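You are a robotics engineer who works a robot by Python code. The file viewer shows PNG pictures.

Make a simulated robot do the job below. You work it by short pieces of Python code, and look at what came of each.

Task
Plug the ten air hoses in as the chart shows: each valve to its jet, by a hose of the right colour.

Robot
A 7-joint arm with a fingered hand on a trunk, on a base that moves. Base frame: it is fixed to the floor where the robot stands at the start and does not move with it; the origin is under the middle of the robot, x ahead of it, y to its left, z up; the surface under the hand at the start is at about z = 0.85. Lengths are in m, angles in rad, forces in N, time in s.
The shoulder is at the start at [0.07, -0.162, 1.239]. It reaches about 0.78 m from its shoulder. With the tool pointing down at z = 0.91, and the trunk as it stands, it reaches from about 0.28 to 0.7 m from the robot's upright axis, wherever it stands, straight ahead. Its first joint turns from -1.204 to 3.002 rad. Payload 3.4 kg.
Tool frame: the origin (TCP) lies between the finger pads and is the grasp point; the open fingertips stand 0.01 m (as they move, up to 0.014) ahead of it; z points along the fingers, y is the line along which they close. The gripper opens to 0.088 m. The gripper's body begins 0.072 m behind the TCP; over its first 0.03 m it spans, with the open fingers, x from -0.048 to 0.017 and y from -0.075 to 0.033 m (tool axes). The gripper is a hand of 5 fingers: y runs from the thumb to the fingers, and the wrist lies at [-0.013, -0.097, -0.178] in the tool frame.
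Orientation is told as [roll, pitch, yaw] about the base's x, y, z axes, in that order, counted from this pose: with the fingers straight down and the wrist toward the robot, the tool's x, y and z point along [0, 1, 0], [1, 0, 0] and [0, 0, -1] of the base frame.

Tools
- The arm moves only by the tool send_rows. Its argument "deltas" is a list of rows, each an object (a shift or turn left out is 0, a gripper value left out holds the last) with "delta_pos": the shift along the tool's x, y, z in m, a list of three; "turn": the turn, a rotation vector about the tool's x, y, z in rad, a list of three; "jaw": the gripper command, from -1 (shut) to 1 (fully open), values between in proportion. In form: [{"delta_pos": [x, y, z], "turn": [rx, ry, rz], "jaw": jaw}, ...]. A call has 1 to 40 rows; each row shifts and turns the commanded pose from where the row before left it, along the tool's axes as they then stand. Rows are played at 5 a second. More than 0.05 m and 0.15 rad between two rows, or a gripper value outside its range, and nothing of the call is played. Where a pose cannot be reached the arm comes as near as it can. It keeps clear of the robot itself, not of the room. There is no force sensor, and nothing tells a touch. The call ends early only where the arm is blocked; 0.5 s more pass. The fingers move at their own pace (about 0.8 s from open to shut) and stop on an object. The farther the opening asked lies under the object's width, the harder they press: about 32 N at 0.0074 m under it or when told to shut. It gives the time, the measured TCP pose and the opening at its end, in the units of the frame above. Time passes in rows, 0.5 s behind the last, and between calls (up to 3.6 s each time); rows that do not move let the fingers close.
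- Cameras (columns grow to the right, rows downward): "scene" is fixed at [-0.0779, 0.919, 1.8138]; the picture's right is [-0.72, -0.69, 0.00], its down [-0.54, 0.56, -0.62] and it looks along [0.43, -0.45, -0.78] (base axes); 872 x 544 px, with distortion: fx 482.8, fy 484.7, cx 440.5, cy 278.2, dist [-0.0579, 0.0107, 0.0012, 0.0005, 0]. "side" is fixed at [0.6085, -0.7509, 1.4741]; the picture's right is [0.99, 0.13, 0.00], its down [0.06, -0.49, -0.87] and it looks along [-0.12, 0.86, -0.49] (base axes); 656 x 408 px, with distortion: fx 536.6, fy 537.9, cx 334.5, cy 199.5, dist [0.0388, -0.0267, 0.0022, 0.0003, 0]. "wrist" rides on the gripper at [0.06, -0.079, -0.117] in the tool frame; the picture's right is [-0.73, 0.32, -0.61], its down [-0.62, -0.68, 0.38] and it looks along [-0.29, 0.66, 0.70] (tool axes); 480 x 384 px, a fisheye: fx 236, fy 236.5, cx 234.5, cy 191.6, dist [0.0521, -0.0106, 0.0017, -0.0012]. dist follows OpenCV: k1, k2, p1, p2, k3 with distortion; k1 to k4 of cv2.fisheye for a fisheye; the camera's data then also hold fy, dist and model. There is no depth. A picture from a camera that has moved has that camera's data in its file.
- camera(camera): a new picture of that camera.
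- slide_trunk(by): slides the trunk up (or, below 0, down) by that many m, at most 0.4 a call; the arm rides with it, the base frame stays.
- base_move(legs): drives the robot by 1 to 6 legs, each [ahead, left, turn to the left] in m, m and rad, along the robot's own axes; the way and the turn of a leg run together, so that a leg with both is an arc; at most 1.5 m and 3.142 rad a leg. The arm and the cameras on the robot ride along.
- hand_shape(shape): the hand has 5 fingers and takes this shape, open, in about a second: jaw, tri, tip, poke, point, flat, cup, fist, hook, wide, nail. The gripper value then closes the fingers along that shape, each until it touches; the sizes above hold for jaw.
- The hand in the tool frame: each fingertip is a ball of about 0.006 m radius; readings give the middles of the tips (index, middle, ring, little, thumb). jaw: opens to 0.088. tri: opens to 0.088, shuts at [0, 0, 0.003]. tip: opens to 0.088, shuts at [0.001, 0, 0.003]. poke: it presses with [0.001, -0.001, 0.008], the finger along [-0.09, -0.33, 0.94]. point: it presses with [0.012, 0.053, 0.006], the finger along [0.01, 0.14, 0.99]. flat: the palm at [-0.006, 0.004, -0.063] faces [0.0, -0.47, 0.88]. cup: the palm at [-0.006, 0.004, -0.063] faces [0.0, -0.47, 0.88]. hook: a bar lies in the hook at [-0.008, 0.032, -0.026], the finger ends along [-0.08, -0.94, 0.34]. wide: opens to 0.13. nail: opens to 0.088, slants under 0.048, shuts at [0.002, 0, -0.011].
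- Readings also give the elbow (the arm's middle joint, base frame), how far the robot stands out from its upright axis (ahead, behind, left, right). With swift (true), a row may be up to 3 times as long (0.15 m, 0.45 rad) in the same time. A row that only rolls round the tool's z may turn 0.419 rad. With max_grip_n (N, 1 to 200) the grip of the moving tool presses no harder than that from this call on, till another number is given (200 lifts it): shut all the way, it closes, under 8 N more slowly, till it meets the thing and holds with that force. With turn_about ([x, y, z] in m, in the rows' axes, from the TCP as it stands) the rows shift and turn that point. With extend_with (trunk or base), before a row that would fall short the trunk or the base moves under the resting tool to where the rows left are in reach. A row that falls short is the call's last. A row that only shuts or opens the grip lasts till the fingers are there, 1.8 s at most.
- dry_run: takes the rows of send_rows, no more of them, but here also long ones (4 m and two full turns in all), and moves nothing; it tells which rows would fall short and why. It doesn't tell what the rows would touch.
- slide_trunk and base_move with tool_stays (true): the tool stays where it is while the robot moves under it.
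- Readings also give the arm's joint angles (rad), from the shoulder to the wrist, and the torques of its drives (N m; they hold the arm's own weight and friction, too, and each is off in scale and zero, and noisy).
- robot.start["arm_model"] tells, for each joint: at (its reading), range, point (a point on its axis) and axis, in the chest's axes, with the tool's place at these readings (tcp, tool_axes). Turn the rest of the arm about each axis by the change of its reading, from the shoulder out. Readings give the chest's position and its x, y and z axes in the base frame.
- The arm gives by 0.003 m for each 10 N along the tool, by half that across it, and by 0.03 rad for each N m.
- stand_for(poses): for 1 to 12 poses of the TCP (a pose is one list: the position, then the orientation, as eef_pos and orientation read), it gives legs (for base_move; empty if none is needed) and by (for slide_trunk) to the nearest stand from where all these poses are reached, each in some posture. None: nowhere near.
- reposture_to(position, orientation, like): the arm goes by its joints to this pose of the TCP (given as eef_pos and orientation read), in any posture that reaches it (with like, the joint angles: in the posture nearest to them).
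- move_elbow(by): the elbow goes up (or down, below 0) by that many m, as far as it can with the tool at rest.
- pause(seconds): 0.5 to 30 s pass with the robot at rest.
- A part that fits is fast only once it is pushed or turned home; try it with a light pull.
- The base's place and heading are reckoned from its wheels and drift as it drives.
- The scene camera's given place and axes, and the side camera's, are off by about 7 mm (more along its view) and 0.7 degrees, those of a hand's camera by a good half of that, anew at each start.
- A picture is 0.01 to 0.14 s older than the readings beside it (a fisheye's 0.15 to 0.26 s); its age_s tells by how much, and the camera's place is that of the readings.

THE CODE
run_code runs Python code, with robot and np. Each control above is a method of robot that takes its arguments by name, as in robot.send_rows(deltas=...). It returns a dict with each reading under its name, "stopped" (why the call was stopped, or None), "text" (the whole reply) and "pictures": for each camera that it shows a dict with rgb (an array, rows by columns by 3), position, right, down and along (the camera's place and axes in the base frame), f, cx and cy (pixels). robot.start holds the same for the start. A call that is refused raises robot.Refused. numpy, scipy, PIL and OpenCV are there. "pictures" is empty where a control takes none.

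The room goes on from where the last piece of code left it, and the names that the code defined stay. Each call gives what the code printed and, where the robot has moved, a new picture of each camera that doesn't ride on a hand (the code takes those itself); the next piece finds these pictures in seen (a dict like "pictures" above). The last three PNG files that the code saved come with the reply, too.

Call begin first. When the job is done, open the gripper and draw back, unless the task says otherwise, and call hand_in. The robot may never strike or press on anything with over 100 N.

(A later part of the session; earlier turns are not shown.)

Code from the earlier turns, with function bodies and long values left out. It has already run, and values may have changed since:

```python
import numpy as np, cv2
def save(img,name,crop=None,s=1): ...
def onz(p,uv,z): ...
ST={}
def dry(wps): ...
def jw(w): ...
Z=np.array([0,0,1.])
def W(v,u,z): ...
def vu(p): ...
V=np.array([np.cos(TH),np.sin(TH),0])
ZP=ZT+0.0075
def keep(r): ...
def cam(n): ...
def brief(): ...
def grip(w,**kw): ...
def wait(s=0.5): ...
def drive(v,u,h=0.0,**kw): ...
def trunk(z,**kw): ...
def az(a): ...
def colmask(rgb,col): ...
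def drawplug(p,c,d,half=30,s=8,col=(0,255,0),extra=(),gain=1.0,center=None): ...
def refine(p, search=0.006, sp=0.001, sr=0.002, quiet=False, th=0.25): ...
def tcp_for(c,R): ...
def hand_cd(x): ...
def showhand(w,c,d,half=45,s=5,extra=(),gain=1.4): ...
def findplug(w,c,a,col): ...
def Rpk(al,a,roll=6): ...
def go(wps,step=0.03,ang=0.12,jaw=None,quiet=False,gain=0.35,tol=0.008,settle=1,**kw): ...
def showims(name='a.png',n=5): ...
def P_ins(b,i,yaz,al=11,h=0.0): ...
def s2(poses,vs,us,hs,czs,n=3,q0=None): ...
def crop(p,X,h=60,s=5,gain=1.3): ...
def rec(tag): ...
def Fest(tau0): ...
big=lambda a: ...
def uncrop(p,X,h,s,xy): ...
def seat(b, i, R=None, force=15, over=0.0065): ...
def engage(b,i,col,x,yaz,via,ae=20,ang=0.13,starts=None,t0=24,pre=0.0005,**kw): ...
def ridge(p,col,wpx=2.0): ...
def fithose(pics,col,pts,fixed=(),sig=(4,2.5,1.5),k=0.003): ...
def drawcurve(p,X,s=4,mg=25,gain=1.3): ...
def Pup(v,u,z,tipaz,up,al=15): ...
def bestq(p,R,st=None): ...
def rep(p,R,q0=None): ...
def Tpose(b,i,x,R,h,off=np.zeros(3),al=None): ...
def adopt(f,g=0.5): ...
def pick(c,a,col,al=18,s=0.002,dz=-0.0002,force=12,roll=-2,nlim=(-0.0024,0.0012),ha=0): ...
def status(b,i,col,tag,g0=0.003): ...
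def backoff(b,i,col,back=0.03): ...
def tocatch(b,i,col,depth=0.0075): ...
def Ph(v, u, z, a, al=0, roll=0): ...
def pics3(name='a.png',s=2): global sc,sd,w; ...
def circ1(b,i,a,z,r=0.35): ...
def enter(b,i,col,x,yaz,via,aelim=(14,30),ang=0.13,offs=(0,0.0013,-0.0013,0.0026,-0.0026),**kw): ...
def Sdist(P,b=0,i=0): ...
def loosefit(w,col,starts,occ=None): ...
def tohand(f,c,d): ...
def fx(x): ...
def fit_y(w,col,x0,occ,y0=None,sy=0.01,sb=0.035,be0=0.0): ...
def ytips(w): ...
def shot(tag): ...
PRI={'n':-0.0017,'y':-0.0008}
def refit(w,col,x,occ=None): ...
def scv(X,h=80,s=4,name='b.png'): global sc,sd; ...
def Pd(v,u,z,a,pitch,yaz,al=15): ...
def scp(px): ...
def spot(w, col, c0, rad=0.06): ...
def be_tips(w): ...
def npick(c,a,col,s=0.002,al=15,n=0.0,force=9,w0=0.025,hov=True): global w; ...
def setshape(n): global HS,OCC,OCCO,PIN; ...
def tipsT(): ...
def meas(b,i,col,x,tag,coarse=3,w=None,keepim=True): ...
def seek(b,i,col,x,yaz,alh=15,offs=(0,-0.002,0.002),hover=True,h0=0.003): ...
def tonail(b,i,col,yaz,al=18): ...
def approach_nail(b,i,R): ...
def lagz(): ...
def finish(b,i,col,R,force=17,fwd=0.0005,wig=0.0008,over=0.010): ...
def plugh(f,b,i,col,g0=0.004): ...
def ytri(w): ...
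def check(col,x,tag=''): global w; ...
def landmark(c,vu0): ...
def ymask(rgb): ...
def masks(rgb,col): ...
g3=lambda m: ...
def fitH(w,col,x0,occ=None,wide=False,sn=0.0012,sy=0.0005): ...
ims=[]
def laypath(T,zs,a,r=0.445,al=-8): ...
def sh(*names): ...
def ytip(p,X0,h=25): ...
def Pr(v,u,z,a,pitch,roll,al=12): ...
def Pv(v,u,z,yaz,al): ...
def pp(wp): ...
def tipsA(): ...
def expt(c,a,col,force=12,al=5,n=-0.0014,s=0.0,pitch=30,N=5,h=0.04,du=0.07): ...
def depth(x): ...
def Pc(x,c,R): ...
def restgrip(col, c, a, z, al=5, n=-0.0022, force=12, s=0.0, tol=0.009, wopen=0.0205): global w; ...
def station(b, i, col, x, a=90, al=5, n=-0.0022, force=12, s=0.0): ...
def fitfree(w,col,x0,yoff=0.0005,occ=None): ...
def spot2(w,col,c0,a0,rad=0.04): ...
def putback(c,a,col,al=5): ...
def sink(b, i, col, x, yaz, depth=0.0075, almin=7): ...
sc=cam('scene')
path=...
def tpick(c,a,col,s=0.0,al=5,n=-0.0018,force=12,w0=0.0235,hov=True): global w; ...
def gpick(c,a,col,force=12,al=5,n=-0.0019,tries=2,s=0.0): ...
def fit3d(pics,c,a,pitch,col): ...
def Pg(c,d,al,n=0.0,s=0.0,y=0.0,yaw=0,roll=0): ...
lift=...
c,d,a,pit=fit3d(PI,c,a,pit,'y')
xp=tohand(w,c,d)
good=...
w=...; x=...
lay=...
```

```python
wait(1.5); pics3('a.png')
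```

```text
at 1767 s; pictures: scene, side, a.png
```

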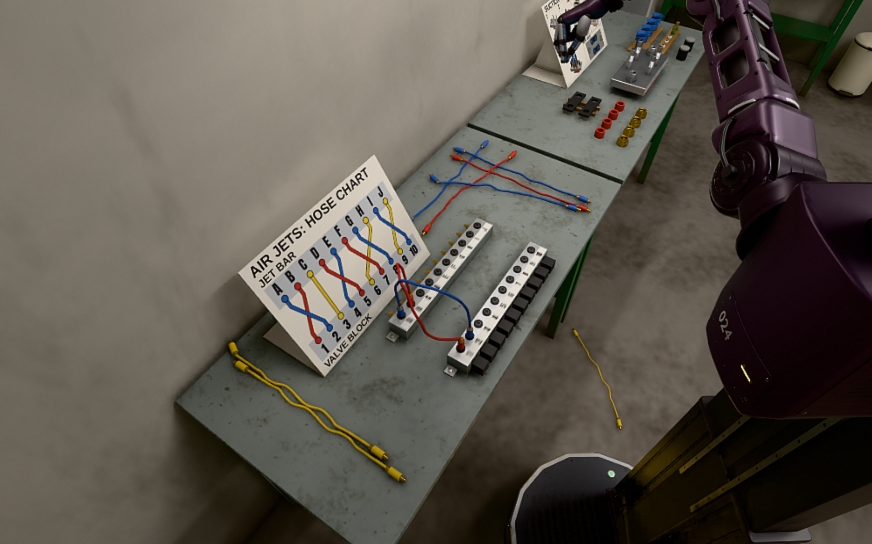

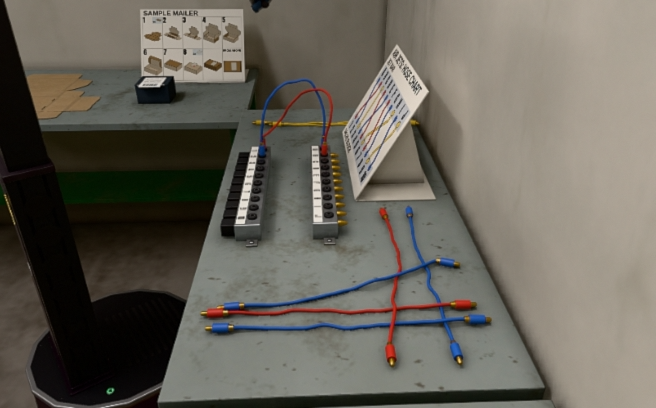

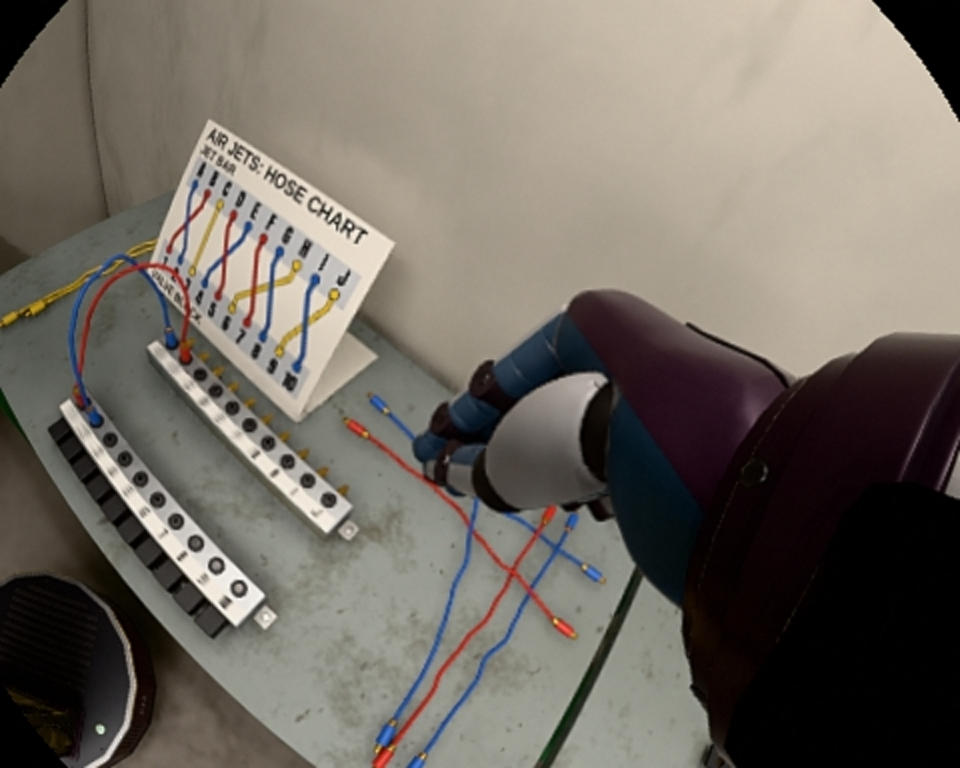

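```python
for uv in ((576,332),(598,370),(619,424)): print(vu(onz(sc,uv,0.007)).round(3))
save(crop(sc,onz(sc,(598,378),0.007),70,6),'b.png'); print(ST['r']['stands out'],ST['r']['trunk travel left (down, up)'],brief())
sh('curstand','ikst','armpts','search','onz'); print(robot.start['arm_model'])
```

```text
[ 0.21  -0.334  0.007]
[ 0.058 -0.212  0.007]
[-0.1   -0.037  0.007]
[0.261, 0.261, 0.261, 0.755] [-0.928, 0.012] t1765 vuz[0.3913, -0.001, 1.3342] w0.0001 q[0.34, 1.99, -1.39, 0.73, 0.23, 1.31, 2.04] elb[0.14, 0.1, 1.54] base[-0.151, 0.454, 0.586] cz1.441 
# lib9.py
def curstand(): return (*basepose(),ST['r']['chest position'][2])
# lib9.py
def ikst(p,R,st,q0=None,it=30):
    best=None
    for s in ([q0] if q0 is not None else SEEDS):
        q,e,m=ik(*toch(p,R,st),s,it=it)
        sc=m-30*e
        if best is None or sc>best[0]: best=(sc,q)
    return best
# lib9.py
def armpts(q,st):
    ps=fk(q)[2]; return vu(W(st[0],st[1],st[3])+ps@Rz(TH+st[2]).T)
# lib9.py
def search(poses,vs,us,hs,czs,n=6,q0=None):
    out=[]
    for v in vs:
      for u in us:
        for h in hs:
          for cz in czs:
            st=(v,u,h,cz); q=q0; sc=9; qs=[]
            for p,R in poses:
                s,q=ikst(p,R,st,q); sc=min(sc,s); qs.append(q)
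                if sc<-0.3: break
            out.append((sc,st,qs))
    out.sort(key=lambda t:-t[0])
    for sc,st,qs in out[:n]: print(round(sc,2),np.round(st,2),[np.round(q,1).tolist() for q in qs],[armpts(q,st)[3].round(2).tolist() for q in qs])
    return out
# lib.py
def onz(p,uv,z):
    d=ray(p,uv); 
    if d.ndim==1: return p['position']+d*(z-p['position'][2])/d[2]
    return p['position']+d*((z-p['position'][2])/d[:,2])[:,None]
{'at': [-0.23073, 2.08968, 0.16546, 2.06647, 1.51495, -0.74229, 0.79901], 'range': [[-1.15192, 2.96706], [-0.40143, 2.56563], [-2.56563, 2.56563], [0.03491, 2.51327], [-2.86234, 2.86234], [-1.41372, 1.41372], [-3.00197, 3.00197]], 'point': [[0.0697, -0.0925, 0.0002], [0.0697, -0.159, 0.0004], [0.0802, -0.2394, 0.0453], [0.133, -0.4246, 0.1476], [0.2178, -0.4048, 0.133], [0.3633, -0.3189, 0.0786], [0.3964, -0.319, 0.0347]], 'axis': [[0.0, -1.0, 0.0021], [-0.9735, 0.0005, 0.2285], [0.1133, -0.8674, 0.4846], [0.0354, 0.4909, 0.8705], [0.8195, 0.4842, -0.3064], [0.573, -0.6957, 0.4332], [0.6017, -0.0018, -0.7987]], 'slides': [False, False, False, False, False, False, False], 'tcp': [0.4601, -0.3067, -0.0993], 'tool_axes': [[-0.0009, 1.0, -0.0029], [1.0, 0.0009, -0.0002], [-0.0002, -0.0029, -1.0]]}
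at 1767 s; pictures: b.png
```

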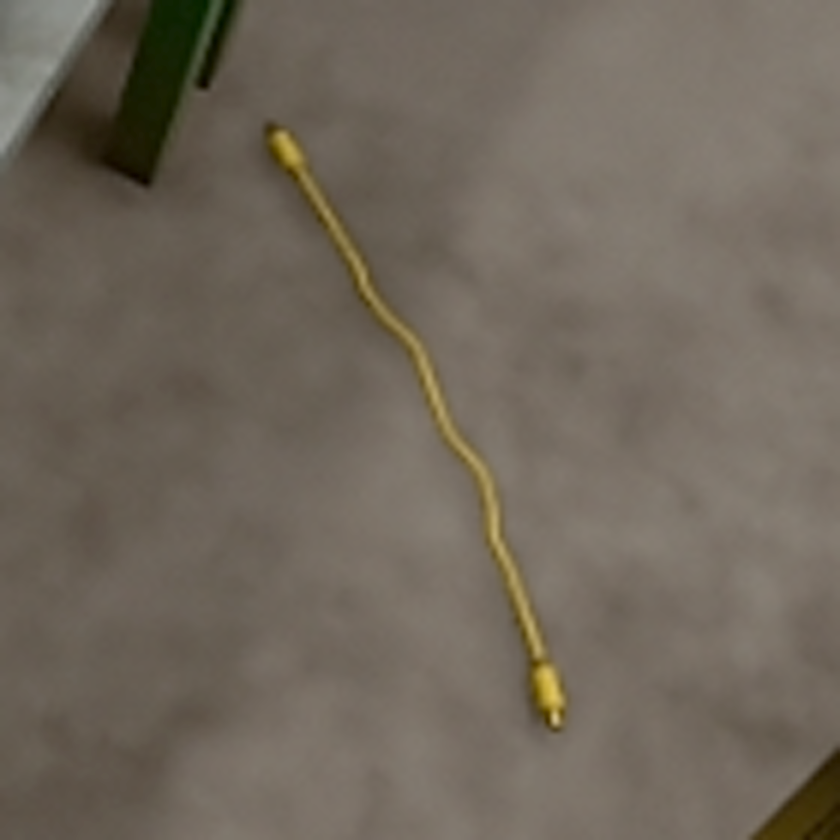

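```python
print(vu(onz(sc,(800,520),0)).round(2))
cF=W(-0.10,-0.037,0.0075)
def Prev(v,u,z,a,pitch,roll=0):
    # reversed grip: tool x toward the hose (azimuth a), pitched down by pitch
    return Pr(v,u,z,a,pitch,roll,0)
poses=[Prev(-0.10,-0.037,0.06,312,0),Prev(-0.10,-0.037,0.0075,312,0),Prev(-0.08,-0.06,0.15,312,30),Prev(-0.02,-0.12,0.33,312,60)]
r=s2(poses,[-0.25,-0.15],[0.40,0.47],[-1.6,-1.2,-0.8,-0.4],[0.56,0.64],6,None)
```

```text
[-0.78 -0.05  0.  ]
   -0.4 [-0.15  0.4  -0.8   0.56] [-0.0, -0.2, 0.3, 1.7, -0.8, -1.4, 1.3] [-0.0, -0.2, 0.3, 1.7, -0.8, -1.4, 1.3] elb [-0.16, 0.27, 0.26]
   -0.65 [-0.25  0.4  -0.4   0.56] [0.1, -0.2, 0.6, 1.7, -0.9, -1.4, 1.4] [0.1, -0.2, 0.6, 1.7, -0.9, -1.4, 1.4] elb [-0.17, 0.26, 0.26]
   -0.82 [-0.15  0.4  -0.4   0.56] [-0.2, -0.2, 0.6, 1.9, -0.6, -1.4, 1.4] [-0.2, -0.2, 0.6, 1.9, -0.6, -1.4, 1.4] elb [-0.16, 0.27, 0.25]
   -1.38 [-0.15  0.47 -0.4   0.56] [-0.1, 0.1, 0.6, 1.7, -0.5, -1.4, 1.4] [-0.1, 0.1, 0.6, 1.7, -0.5, -1.4, 1.4] elb [-0.18, 0.26, 0.25]
   -2.08 [-0.15  0.4  -0.4   0.64] [-0.2, 0.0, 0.4, 1.5, -0.5, -1.4, 1.7] [1.3, 0.1, 1.9, 0.9, -2.6, -1.4, 0.8] elb [0.1, 0.06, 0.54]
at 1767 s; pictures: none, as the robot has not moved
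```

```python
import time; t0=time.time()
print('natural')
poses=[Pr(-0.10,-0.037,0.06,132,0,0,5),Pr(-0.10,-0.037,0.0075,132,0,0,5),Pr(-0.08,-0.06,0.15,132,-30,0,5),Pr(-0.02,-0.12,0.33,132,-55,0,5)]
r=s2(poses,[-0.45,-0.35,-0.25],[0.25,0.35,0.45],[-0.8,-0.4,0.0,0.4],[0.56,0.66],5,None)
print('reversed',time.time()-t0)
poses=[Prev(-0.10,-0.037,0.06,312,0),Prev(-0.10,-0.037,0.0075,312,0),Prev(-0.08,-0.06,0.15,312,30),Prev(-0.02,-0.12,0.33,312,60)]
r=s2(poses,[-0.15,-0.05,0.0],[0.35,0.42],[-2.4,-2.0,-1.6,-1.2,-0.8],[0.54,0.62],5,None); print(time.time()-t0)
```

```text
natural
   -0.62 [-0.25  0.35  0.4   0.56] [-1.0, 0.3, 0.9, 1.4, -1.4, 1.2, 1.4] [-1.2, 0.8, 0.6, 1.1, -0.8, 1.4, 1.6] elb [-0.2, -0.05, 0.46]
   -1.24 [-0.25  0.25  0.    0.66] [-0.4, 1.0, -0.8, 1.4, -0.0, 0.2, 0.6] [0.6, 1.4, -1.4, 1.1, -0.3, 1.4, 1.9] elb [-0.14, -0.21, 0.6]
   -1.94 [-0.25  0.25 -0.4   0.66] [0.2, 0.9, -1.3, 1.4, -1.1, 0.3, 1.5] [1.1, 0.9, -1.9, 1.0, -0.4, 1.4, 2.1] elb [-0.17, -0.21, 0.57]
   -2.49 [-0.25  0.25 -0.4   0.56] [-0.2, 1.1, -0.6, 1.9, -1.8, 0.6, 2.2] [1.2, 1.1, -1.6, 1.3, -0.5, 1.4, 2.4] elb [-0.21, -0.23, 0.51]
   -3.29 [-0.25  0.25  0.4   0.66] [-0.9, 0.2, 0.5, 1.3, -1.3, 0.8, 1.2] [-1.2, 1.1, 0.4, 1.0, -0.3, 1.4, 1.8] elb [-0.1, -0.17, 0.59]
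reversed 0.6569311618804932
   -0.12 [ 0.    0.35 -0.8   0.62] [-0.5, 0.1, 0.2, 1.8, -0.5, -1.3, 1.6] [0.2, -0.4, 0.8, 1.8, -1.2, -1.4, 0.6] elb [0.05, 0.21, 0.33]
   -0.13 [-0.05  0.42 -0.8   0.62] [-0.2, 0.2, 0.1, 1.6, -0.5, -1.4, 1.6] [0.4, -0.3, 0.9, 1.4, -1.3, -1.4, 0.7] elb [0.03, 0.2, 0.35]
   -0.22 [-0.05  0.35 -1.2   0.54] [-0.2, -0.2, -0.0, 1.9, -0.8, -1.4, 1.2] [-0.2, -0.2, -0.0, 1.9, -0.8, -1.4, 1.2] elb [-0.13, 0.28, 0.24]
   -0.31 [ 0.    0.42 -1.2   0.62] [-0.0, 0.2, -0.2, 1.4, -0.5, -1.3, 1.5] [0.4, -0.4, 0.5, 1.2, -1.3, -1.4, 0.8] elb [0.02, 0.2, 0.36]
   -0.32 [-0.15  0.35 -0.8   0.54] [-0.1, -0.4, 0.3, 1.9, -0.9, -1.4, 1.3] [-0.1, -0.4, 0.3, 1.9, -0.9, -1.4, 1.3] elb [-0.15, 0.27, 0.25]
1.1868526935577393
at 1767 s; pictures: none, as the robot has not moved
```

```python
print('natural pick only')
poses=[Pr(-0.10,-0.037,0.06,132,0,0,5),Pr(-0.10,-0.037,0.0075,132,0,0,5)]
r=s2(poses,[-0.35,-0.25,-0.15,-0.05],[0.27,0.35,0.45],[-2.4,-2.0,-1.6,-1.2,-0.8,-0.4,0.0],[0.54,0.62,0.70],6,None)
print('reversed pick only')
poses=[Prev(-0.10,-0.037,0.06,312,0),Prev(-0.10,-0.037,0.0075,312,0)]
r=s2(poses,[-0.15,-0.05,0.0],[0.35,0.42,0.5],[-2.4,-2.0,-1.6,-1.2,-0.8,-0.4],[0.54,0.62,0.70],6,None)
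```

```text
natural pick only
   1.06 [-0.35  0.27  0.    0.62] [0.2, 1.2, -1.4, 1.5, 0.3, 0.2, 0.6] [0.2, 1.0, -1.4, 1.2, 0.3, 0.3, 0.6] elb [-0.24, -0.13, 0.44]
   0.97 [-0.25  0.27 -0.4   0.62] [0.2, 1.1, -1.3, 1.5, -1.1, 0.3, 1.7] [0.1, 0.9, -1.1, 1.3, -1.0, 0.4, 1.4] elb [-0.3, -0.12, 0.41]
   0.96 [-0.35  0.27 -0.4   0.62] [0.6, 0.9, -1.6, 1.4, -1.1, 0.3, 1.8] [0.5, 0.7, -1.4, 1.0, -0.9, 0.5, 1.5] elb [-0.31, -0.12, 0.4]
   0.94 [-0.35  0.35  0.    0.54] [-0.2, 1.4, -0.9, 1.5, -0.1, 0.4, 1.0] [-0.1, 1.2, -1.0, 1.3, -0.2, 0.5, 1.1] elb [-0.27, -0.09, 0.42]
   0.91 [-0.15  0.27 -0.4   0.62] [0.1, 1.2, -1.4, 1.6, -0.2, 0.2, 0.7] [0.0, 1.0, -1.3, 1.3, -0.2, 0.3, 0.7] elb [-0.23, -0.14, 0.44]
   0.82 [-0.25  0.27 -0.8   0.62] [0.6, 0.7, -1.5, 1.4, -1.4, 0.6, 1.9] [0.5, 0.6, -1.5, 1.1, -1.2, 0.6, 1.6] elb [-0.32, -0.09, 0.38]
reversed pick only
   0.46 [ 0.    0.42 -0.4   0.7 ] [-0.4, 0.2, 0.4, 1.2, -0.3, -1.0, 1.9] [-0.2, 0.3, 0.4, 0.7, -0.5, -0.7, 2.0] elb [-0.07, 0.18, 0.41]
   0.42 [ 0.    0.35 -0.4   0.7 ] [-0.6, 0.1, 0.4, 1.4, -0.4, -1.0, 2.0] [-0.4, 0.1, 0.4, 1.0, -0.6, -0.8, 2.1] elb [-0.1, 0.17, 0.41]
   0.38 [ 0.    0.42 -0.8   0.7 ] [-0.2, 0.3, 0.1, 1.1, -0.4, -1.0, 1.8] [0.0, 0.2, 0.0, 0.7, -0.6, -0.8, 2.0] elb [-0.09, 0.18, 0.4]
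   0.36 [-0.05  0.42 -0.4   0.7 ] [-0.3, 0.2, 0.4, 1.2, -0.4, -1.1, 1.9] [-0.2, 0.2, 0.4, 0.7, -0.5, -0.8, 2.1] elb [-0.1, 0.18, 0.4]
   0.34 [ 0.    0.35 -0.8   0.7 ] [-0.3, 0.1, 0.1, 1.3, -0.5, -1.1, 1.9] [-0.2, 0.1, 0.1, 0.9, -0.7, -0.9, 2.0] elb [-0.12, 0.18, 0.4]
   0.34 [ 0.    0.35 -1.2   0.7 ] [-0.1, 0.1, -0.2, 1.2, -0.6, -1.1, 1.8] [0.1, 0.1, -0.3, 0.7, -0.8, -0.9, 2.0] elb [-0.12, 0.18, 0.39]
at 1767 s; pictures: none, as the robot has not moved
```

```python
ims.clear(); grip(0.027)
go([Ph(0.25,0.05,1.22,120,10)],step=0.035,quiet=True,settle=0)
drive(-0.27,0.30,-0.25)
rep(*Ph(-0.09,-0.05,1.0,132,5),q0=np.array([0.2,1.2,-1.3,1.6,-0.5,0.2,1.2]))
trunk(1.06); pics3('a.png'); print(brief())
```

```text
drive t1775 vuz[-0.308, -0.2682, 1.2235] w0.0273 q[0.69, 2.29, -1.82, 1.62, 0.19, 0.79, 1.41] elb[-0.43, -0.08, 1.58] base[-0.27, 0.3, -0.264] cz1.442 
like [ 0.52  1.47 -1.53  1.87 -0.84  0.28  1.65] 0.64
repost t1777 vuz[-0.0882, -0.049, 1.0029] w0.0273 q[0.49, 1.47, -1.49, 1.9, -0.93, 0.26, 1.74] elb[-0.29, -0.18, 1.39] base[-0.27, 0.3, -0.264] cz1.442 
trunk t1782 vuz[-0.089, -0.0495, 0.6226] w0.0273 q[0.55, 1.47, -1.56, 1.89, -0.89, 0.26, 1.71] elb[-0.3, -0.18, 1.01] base[-0.27, 0.3, -0.264] cz1.061 
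t1782 vuz[-0.089, -0.0495, 0.6226] w0.0273 q[0.55, 1.47, -1.56, 1.89, -0.89, 0.26, 1.71] elb[-0.3, -0.18, 1.01] base[-0.27, 0.3, -0.264] cz1.061
at 1782 s; pictures: scene, side, a.png
```

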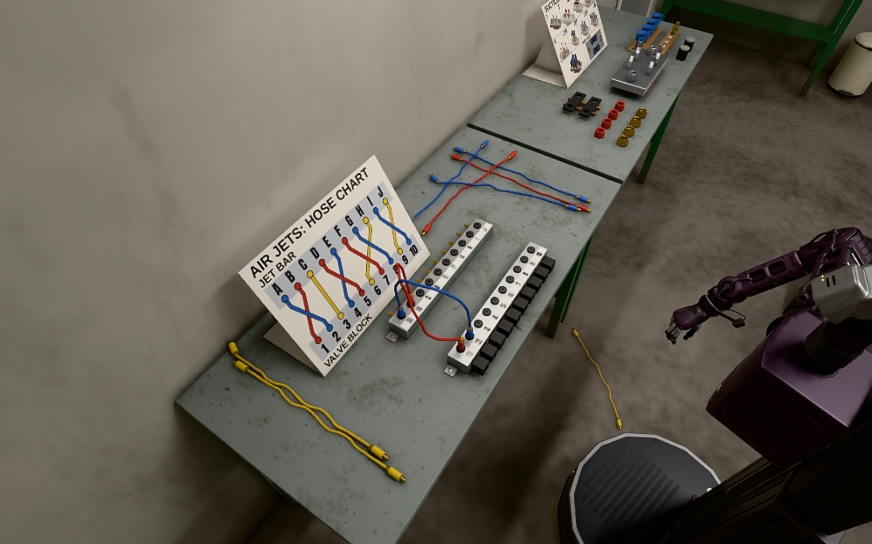

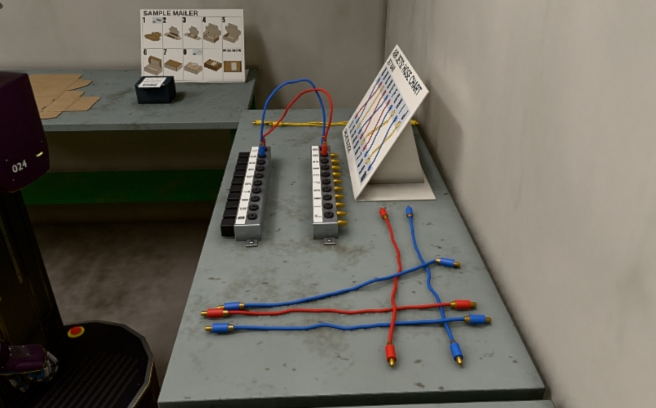

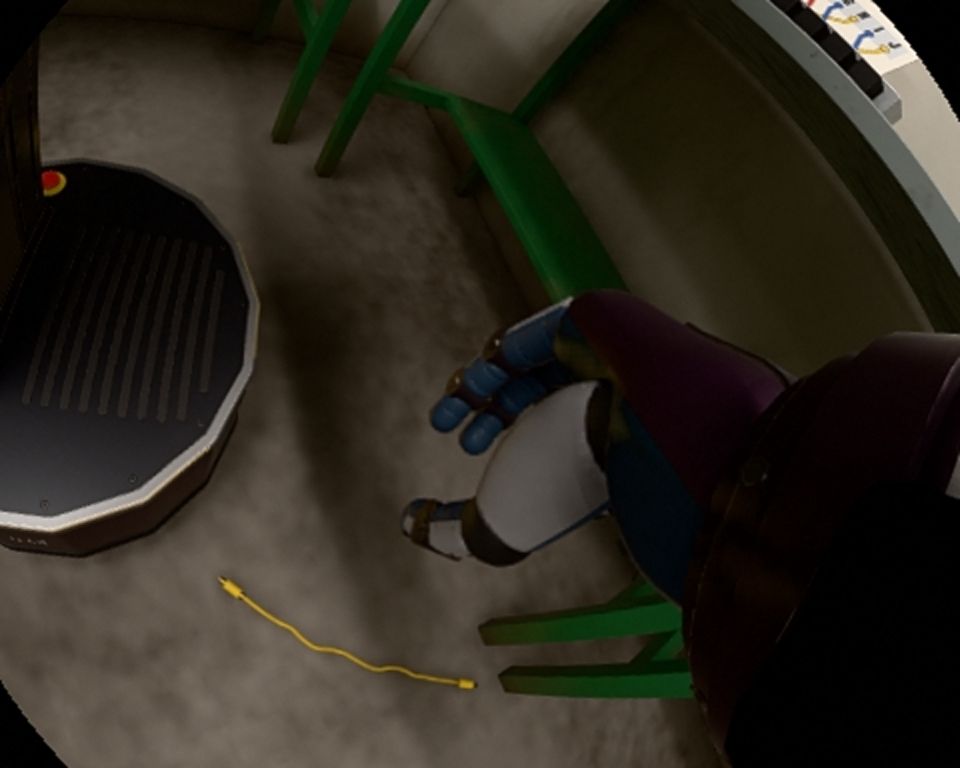

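```python
X=onz(w,(116,295),0.0075); print(vu(X))
drive(-0.27,0.42,-0.25,tool_stays=True)
trunk(0.80); trunk(0.62); wait(0.5)
w=cam('wrist'); ZPT=ZP; ZP=0.0075
c,d,a,e=spot2(w,'y',X,132,0.06); PI=[w]
for dv,du,z,aa in ((0.0,0.06,0.10,150),(0.03,-0.05,0.07,115),(0.01,-0.012,0.045,132)):
    P=Ph(vu(c)[0]+dv,vu(c)[1]+du,z,aa,5); assert dry([P]).startswith('every'); go([P],step=0.025,quiet=True,settle=4); PI.append(cam('wrist'))
c,d,a,pit=fit3d(PI,c,a,0,'y'); save(np.hstack([drawplug(p,c,d,40,4,gain=1.4) for p in PI]),'b.png'); save(PI[-1]['rgb'],'a.png',None,2); print(brief())
```

```text
[-0.0927 -0.0499  0.0075]
drive t1786 vuz[-0.0892, -0.0438, 0.6226] w0.0273 q[0.48, 1.45, -1.39, 1.42, -0.45, 0.68, 1.23] elb[-0.28, -0.06, 1.01] base[-0.271, 0.423, -0.256] cz1.062 
trunk t1789 vuz[-0.0875, -0.0445, 0.3607] w0.0273 q[0.5, 1.46, -1.41, 1.42, -0.45, 0.68, 1.23] elb[-0.28, -0.05, 0.74] base[-0.271, 0.422, -0.256] cz0.798 
trunk t1792 vuz[-0.0877, -0.0444, 0.1812] w0.0273 q[0.45, 1.44, -1.37, 1.41, -0.46, 0.69, 1.23] elb[-0.29, -0.05, 0.57] base[-0.271, 0.422, -0.256] cz0.623 
spot [-0.0911 -0.0466  0.0075] 126.1 r0.12 1338
fit3d [-0.0948 -0.0485  0.0153] [128.6  -6.1] r0.23
t1798 vuz[-0.082, -0.0596, 0.0489] w0.0273 q[0.4, 0.89, -1.33, 0.48, -0.36, 1.0, 0.92] elb[-0.21, 0.01, 0.43] base[-0.271, 0.422, -0.256] cz0.620
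at 1799 s; pictures: scene, side, b.png, a.png
```

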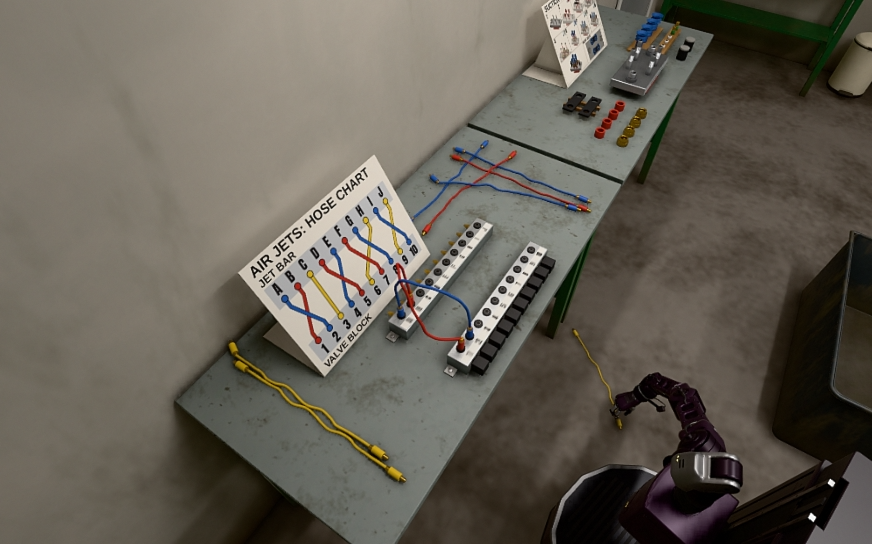

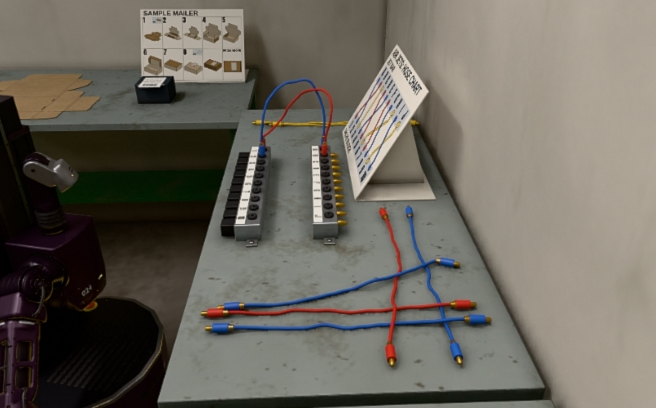

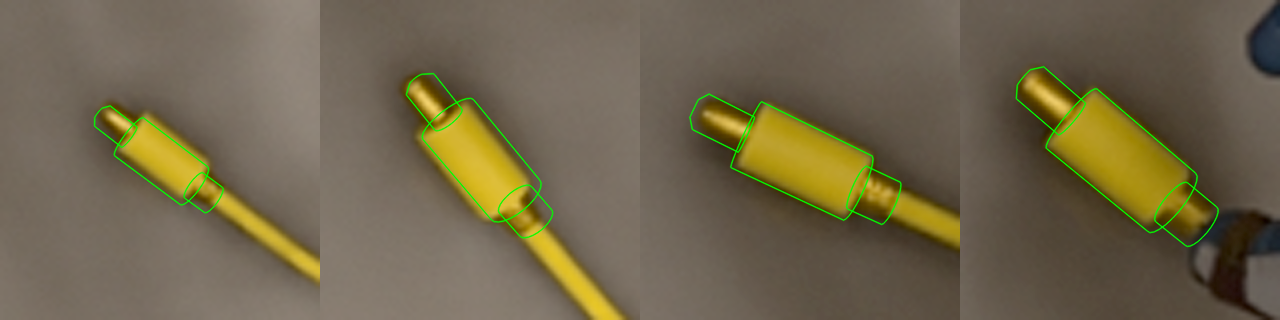

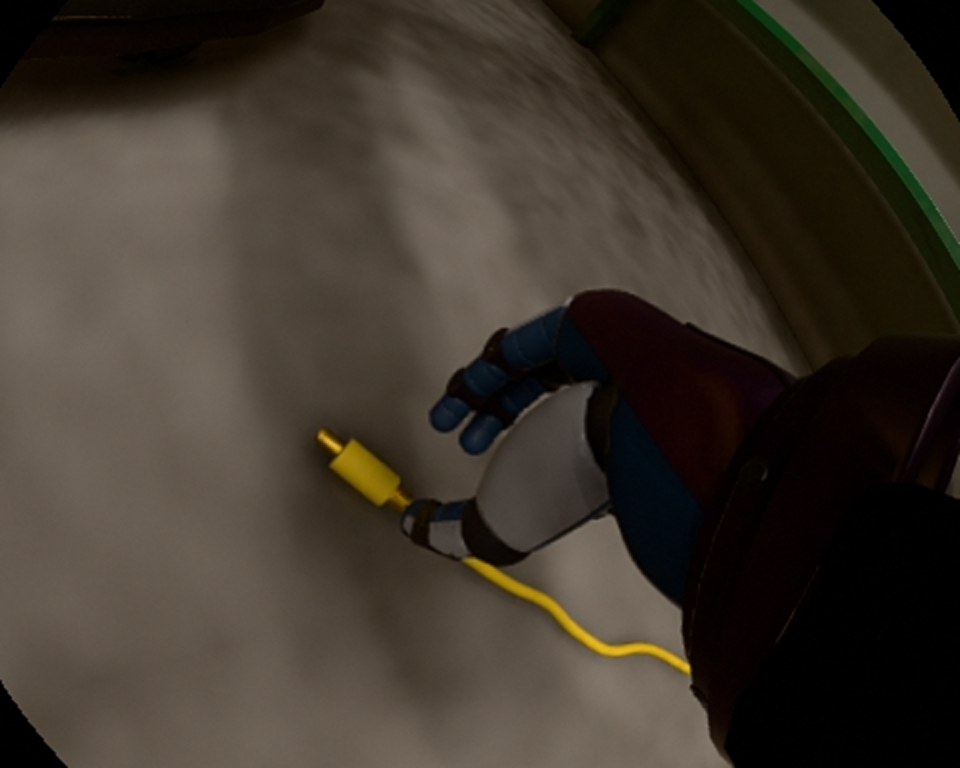

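```python
ims.clear(); trunk(0.57,tool_stays=True); wait(0.5)
ZP=0.0095; w=cam('wrist'); c,d,a,e=findplug(w,c,a,'y'); print(vu(c).round(4),a,e)
Rp=Rpk(5,a,0); go([(tcp_for(c+0.016*Z,Rp),Rp)],step=0.012,quiet=True,settle=3,jaw=jw(0.026)); w=cam('wrist'); c,d,a,e=findplug(w,c,a,'y'); print(vu(c).round(4),a,e)
go([(tcp_for(c,Rp),Rp)],step=0.004,quiet=True,settle=3); w=cam('wrist'); c,d,a,e=findplug(w,c,a,'y'); xp=tohand(w,c,d); print(fx(xp),e); ims.append(showhand(w,*hand_cd(xp),40,4))
keep(robot.send_rows(deltas=[{'jaw':-1},{'jaw':-1},{},{}],max_grip_n=3)); w=cam('wrist'); x=fitfree(w,'y',xp); ch,dh=hand_cd(x); cw=w['tp']+w['tR']@ch
print(fx(x),'r%.2f'%ST['he'],w['w'],'plug z',cw[2].round(4),tipsA()[[0,1,4]].tolist()); ims.append(showhand(w,*hand_cd(x),40,4))
keep(robot.send_rows(deltas=[{'jaw':jw(v_)} for v_ in (0.018,0.023,0.027)]+[{}],max_grip_n=12)); showims('b.png')
```

```text
trunk t1800 vuz[-0.0812, -0.0592, 0.0495] w0.0273 q[0.41, 1.14, -1.36, 0.93, -0.38, 0.83, 1.05] elb[-0.24, -0.03, 0.43] base[-0.271, 0.422, -0.256] cz0.574 
[-0.0923 -0.0461  0.0095] 126.17955649299134 0.1903127748910741
[-0.0927 -0.0466  0.0095] 127.88794704641451 0.237263055849116
[-0.1 -0.3  0.7] [ 5.1 -2.1] 0.20267424596891098
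[-0.2  1.2 -1.8] [10.9  1.4] r0.21 0.0106 plug z 0.0081 [[7.7, 9.1, 3.2], [-7.1, 9.7, 3.0], [0.5, -14.2, 3.3]]
at 1807 s; pictures: scene, side, b.png
```

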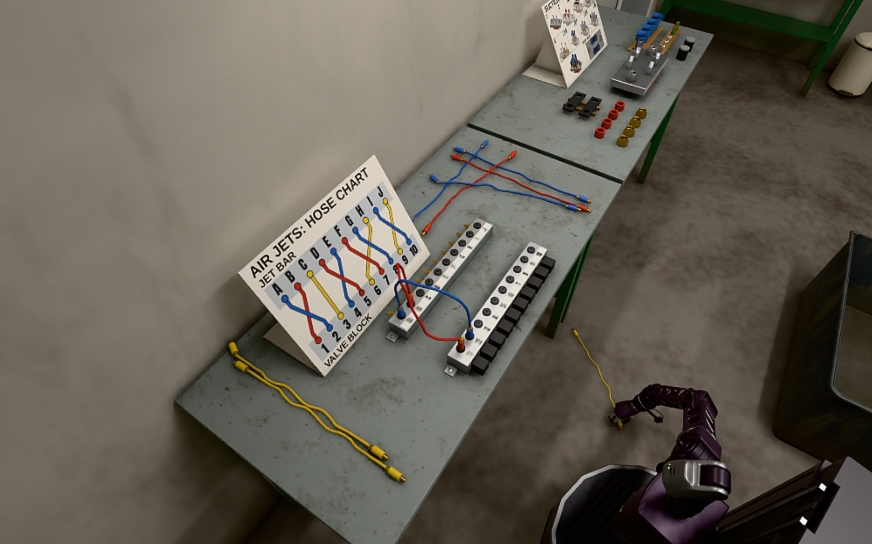

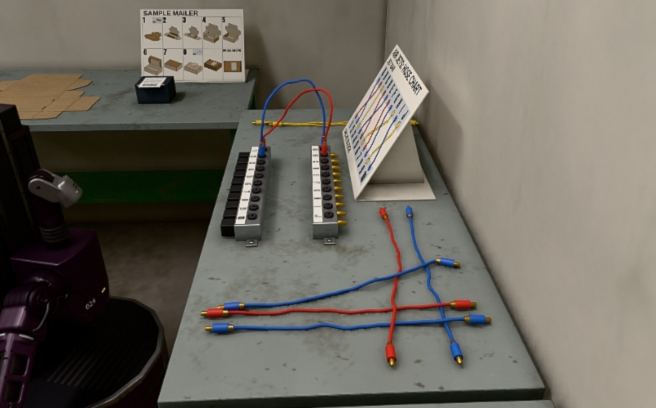

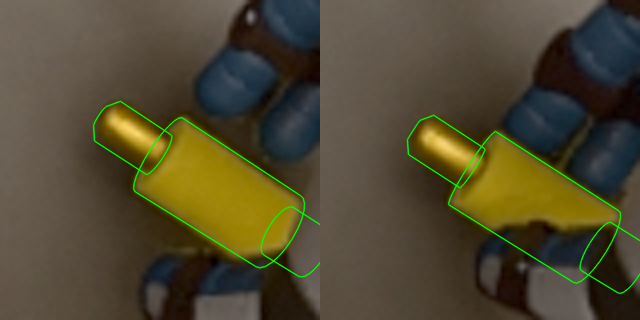

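```python
src='''
if 'cam0' not in globals(): cam0=cam
WB=None
def cam(n):
    p=cam0(n)
    if WB is not None and n=='wrist': p['rgb']=np.clip(p['rgb']*WB,0,255).astype(np.uint8)
    return p
def tilt_test(c,a,col,force,n=-0.0018,al=5,s=0.0,pitches=(20,35,50,65,80),roll=0,hold=2):
    global w
    x=tpick(c,a,col,s=s,al=al,n=n,force=force); print('   depth',depth(x),tipsA()[[0,1,4]].tolist())
    c,a=ST['c']; t0=ST['r']['time_s']; done=[]
    def P(p): q=vu(c-az(a)*(0.015+0.0008*p)); return Pr(q[0],q[1],ZP+0.04+0.0005*p,a,p,roll*min(p/35,1),al)
    for p in list(pitches)+[pitches[-1]]*hold:
        go([P(p)],step=0.02,ang=0.12,quiet=True,settle=2); done.append(p)
        w=cam('wrist'); x=fitfree(w,col,x); print('   F',force,'pitch',p,'t%.1f'%(ST['r']['time_s']-t0),fx(x),'r%.2f'%ST['he'],depth(x),tipsA()[[0,1,4],1].tolist())
        if not -0.0045<x[1]<0.0012 or x[3]<np.radians(-9) or ST['he']>0.22: break
    ims.append(showhand(w,*hand_cd(x),40,4)); v,u,_=vu(c)
    go([P(p) for p in (50,25) if p<done[-1]]+[Pr(v,u,ZP+0.02,a,0,0,al),Pr(v,u,ZP+0.008,a,0,0,al)],step=0.02,ang=0.15,quiet=True,settle=0)
    return putback(c,a,col,al)
'''
open('/workdir/runs/start0/lib53.py','w').write(src); exec(src)
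px=w['rgb'][120:180,120:180].reshape(-1,3).mean(0); WB=px[1]/px*1.3; print(px,WB)
ZP=0.0078; ims.clear()
R=Rpk(5,a,0); go([(tcp_for(c-0.014*az(a)+0.028*Z,R),R)],step=0.012,quiet=True,settle=3)
c,d,a,e=spot2(cam('wrist'),'y',c,a,0.03)
def Pt(p): q=vu(c-az(a)*(0.015+0.0008*p)); return Pr(q[0],q[1],ZP+0.04+0.0005*p,a,p,0,5)
t=dry([Pt(p) for p in (20,50,80)]); print(t[:200]); pp([Pt(80)])
if t.startswith('every'):
    try: c,d,a,e=tilt_test(c,a,'y',12)
    finally: showims('b.png')
```

```text
[80.3917 70.4667 59.5881] [1.1395 1.3    1.5373]
spot [-0.0922 -0.0468  0.0078] 127.6 r0.16 1300
every row is in reach
fingertips at the last pose, as now bent (base frame): [[-0.02, -0.095, 0.081], [-0.017, -0.097, 0.096], [-0.067, -0.086, 0.121], [-0.07, -0.085, 0.132], [-0.045, -0.125, 0.088]]
[-0.044 -0.109  0.088] xaz 128 x.z -0.97 yaz 38 y.z -0.00 cam [-0.207 -0.048  0.065]
plug [-0.0936 -0.0478  0.0078] 127.9 res 0.165 moved [-1.4 -1.1 -0. ]
   down [ 0.2 -1.   0.7] [ 5.1 -1.3] r0.17
   down [ 0.1 -1.6  0.3] [ 5.1 -1.2] r0.17
   shut [ 0.3 -1.8 -2.7] [5.1 0.6] r0.17 tips y -1.0 0.0121
plug rose or moved on closing
Traceback (most recent call last):
  File "code277", line 29, in <module>
    try: c,d,a,e=tilt_test(c,a,'y',12)
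                 ~~~~~~~~~^^^^^^^^^^^^
Stop
at 1814 s; pictures: scene, side, b.png
```

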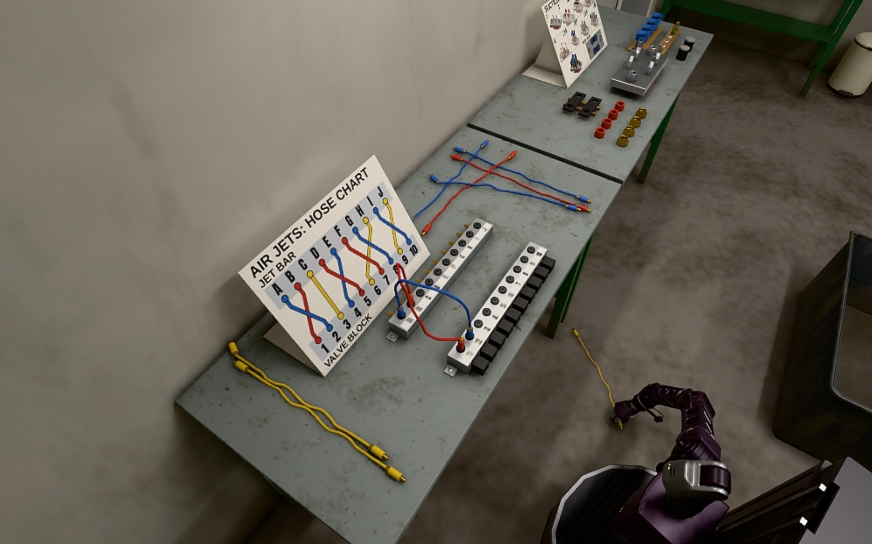

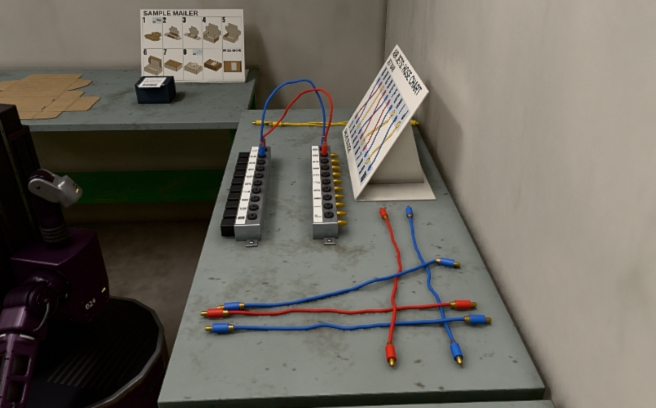

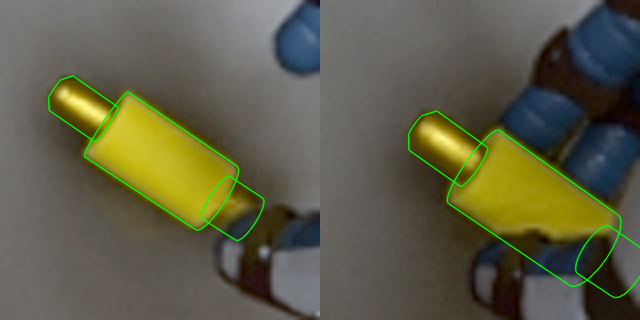

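```python
ims.clear(); WB=None; w0_=cam('wrist')
for g in (np.ones(3),np.array([0.88,1,1.18]),np.array([0.88,1,1.18])*0.8,np.array([0.85,1,1.3])):
    w=dict(w0_); w['rgb']=np.clip(w0_['rgb']*g,0,255).astype(np.uint8)
    x=fitfree(w,'y',np.array([0,-0.001,-0.001,0.1,0])); cw=w['tp']+w['tR']@hand_cd(x)[0]; print(g,fx(x),'r%.2f'%ST['he'],cw[2].round(4),tipsA()[[0,1,4]].tolist())
    m=masks(w['rgb'],'y')[0]; ims.append(cv2.resize(np.repeat((m[188:268,178:258]*255).astype(np.uint8)[...,None],3,2),None,fx=4,fy=4,interpolation=cv2.INTER_NEAREST))
ims.append(showhand(w0_,*hand_cd(x),40,4)); showims('b.png')
```

```text
[1. 1. 1.] [ 0.   1.6 -0.4] [7.8 1.3] r0.22 0.0044 [[7.3, 10.0, 3.0], [-6.5, 11.3, 2.3], [-0.1, -12.6, 1.7]]
[0.88 1.   1.18] [-0.3  1.8 -0.4] [5.4 0.9] r0.17 0.0042 [[7.3, 10.0, 3.0], [-6.5, 11.3, 2.3], [-0.1, -12.6, 1.7]]
[0.704 0.8   0.944] [-0.3  1.8 -0.4] [6.  1.2] r0.17 0.0041 [[7.3, 10.0, 3.0], [-6.5, 11.3, 2.3], [-0.1, -12.6, 1.7]]
[0.85 1.   1.3 ] [-0.4  1.9 -0.4] [5.3 1.1] r0.17 0.0041 [[7.3, 10.0, 3.0], [-6.5, 11.3, 2.3], [-0.1, -12.6, 1.7]]
at 1814 s; pictures: b.png
```

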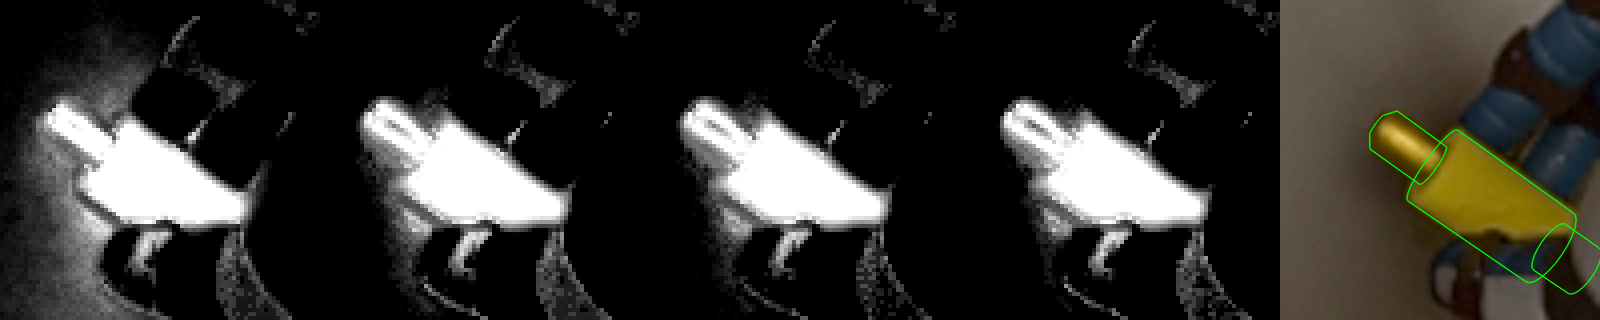

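```python
src='''
if 'ymask0' not in globals(): ymask0=ymask
def ymaskF(rgb):
    f=rgb.astype(np.float32); r,g,b=f[...,0],f[...,1],f[...,2]; ch=np.clip(np.minimum(r,g*1.3)-b-0.06*(r+g),0,None)
    L=np.maximum(cv2.dilate(cv2.GaussianBlur(ch,(0,0),0.6),np.ones((5,5),np.uint8)),45); return np.clip((ch/L-0.22)/0.5,0,1)
'''
open('/workdir/runs/start0/lib54.py','w').write(src); exec(src)
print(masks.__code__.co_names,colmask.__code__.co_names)
ims.clear(); ymask=ymaskF
for g in (np.ones(3),np.array([0.88,1,1.18])):
    w=dict(w0_); w['rgb']=np.clip(w0_['rgb']*g,0,255).astype(np.uint8)
    x=fitfree(w,'y',np.array([0,-0.001,-0.001,0.1,0])); cw=w['tp']+w['tR']@hand_cd(x)[0]; print(g,fx(x),'r%.2f'%ST['he'],cw[2].round(4))
    m=masks(w['rgb'],'y')[0]; ims.append(cv2.resize(np.repeat((m[188:268,178:258]*255).astype(np.uint8)[...,None],3,2),None,fx=4,fy=4,interpolation=cv2.INTER_NEAREST))
    PI2=[]
    for p in PI: q=dict(p); q['rgb']=np.clip(p['rgb']*g,0,255).astype(np.uint8); PI2.append(q)
    fit3d(PI2,W(-0.093,-0.047,0.008),128,0,'y')
ims.append(showhand(w0_,*hand_cd(x),40,4)); showims('b.png'); print(brief(),ST['r']['joint torques'],vu(ST['mp']-ST['p'])*1000)
```

```text
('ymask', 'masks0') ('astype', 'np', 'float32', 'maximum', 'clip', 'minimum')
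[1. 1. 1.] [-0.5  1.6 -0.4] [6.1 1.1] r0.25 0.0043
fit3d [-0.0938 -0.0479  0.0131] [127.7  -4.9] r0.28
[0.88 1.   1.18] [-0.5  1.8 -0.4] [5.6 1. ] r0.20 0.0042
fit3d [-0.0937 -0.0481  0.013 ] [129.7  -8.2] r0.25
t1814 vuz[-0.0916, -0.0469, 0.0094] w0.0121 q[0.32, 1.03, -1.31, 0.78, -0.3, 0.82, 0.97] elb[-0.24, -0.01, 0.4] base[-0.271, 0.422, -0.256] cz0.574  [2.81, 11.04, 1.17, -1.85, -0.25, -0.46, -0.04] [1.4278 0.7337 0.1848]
at 1814 s; pictures: b.png
```

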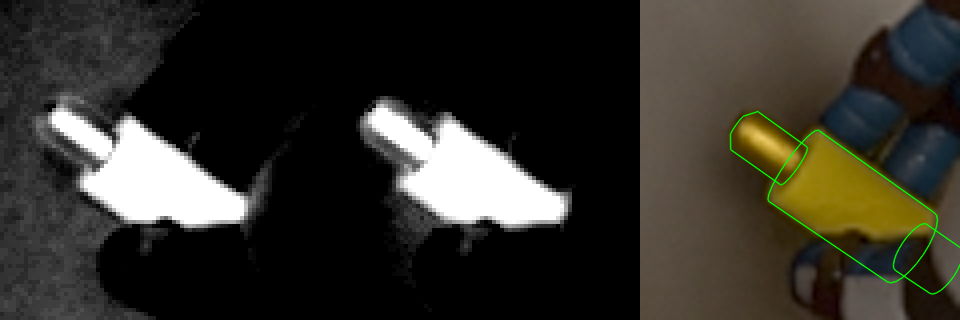

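```python
ims.clear(); ymask=ymask0; WB=np.array([0.88,1,1.18])
keep(robot.send_rows(deltas=[{'jaw':jw(v_)} for v_ in (0.018,0.0235)]+[{},{}],max_grip_n=12)); ST['tau0']=np.array(ST['r']['joint torques'])
for k in range(2):
    go([(ST['p']-0.001*Z,ST['R'])],quiet=True,gain=0,settle=3); print('z %.4f lag %.1f'%(ST['mp'][2],lagz()*1000),Fest(ST['tau0']).round(0),tipsA()[[0,1,4]].tolist())
keep(robot.send_rows(deltas=[{'jaw':-1},{'jaw':-1},{},{}],max_grip_n=5)); w=cam('wrist'); x=fitfree(w,'y',np.array([0,-0.001,-0.001,0.1,0])); cw=w['tp']+w['tR']@hand_cd(x)[0]
print(fx(x),'r%.2f'%ST['he'],cw[2].round(4),'lag %.1f'%(lagz()*1000),tipsA()[[0,1,4]].tolist()); ims.append(showhand(w,*hand_cd(x),40,8))
go([(ST['p']+0.016*Z,ST['R'])],step=0.006,quiet=True,gain=0,settle=3,max_grip_n=12); w=cam('wrist'); x=fitfree(w,'y',x); print(fx(x),'r%.2f'%ST['he'],depth(x),tipsA()[[0,1,4]].tolist()); ims.append(showhand(w,*hand_cd(x),40,8))
save(np.hstack(ims),'b.png')
```

```text
z 0.0100 lag 1.8 [ 2.  0. -3.] [[7.1, 18.5, 2.5], [-7.0, 15.9, 3.1], [0.7, -18.0, 2.6]]
z 0.0097 lag 2.5 [ 3. -1. -8.] [[7.1, 18.5, 2.5], [-7.4, 16.9, 3.4], [0.7, -18.0, 2.6]]
[ 0.9 -0.1 -0.7] [10.2  0.8] r0.17 0.0078 lag 4.9 [[8.8, 11.0, 4.0], [-7.2, 10.8, 3.6], [-0.1, -13.5, 3.2]]
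[ 0.8 -1.  -1.2] [6.5 0.4] r0.15 [-0.   2.3 -0.9] [[7.9, 8.7, 3.5], [-7.7, 10.2, 4.1], [1.1, -13.0, 1.8]]
at 1821 s; pictures: scene, side, b.png
```

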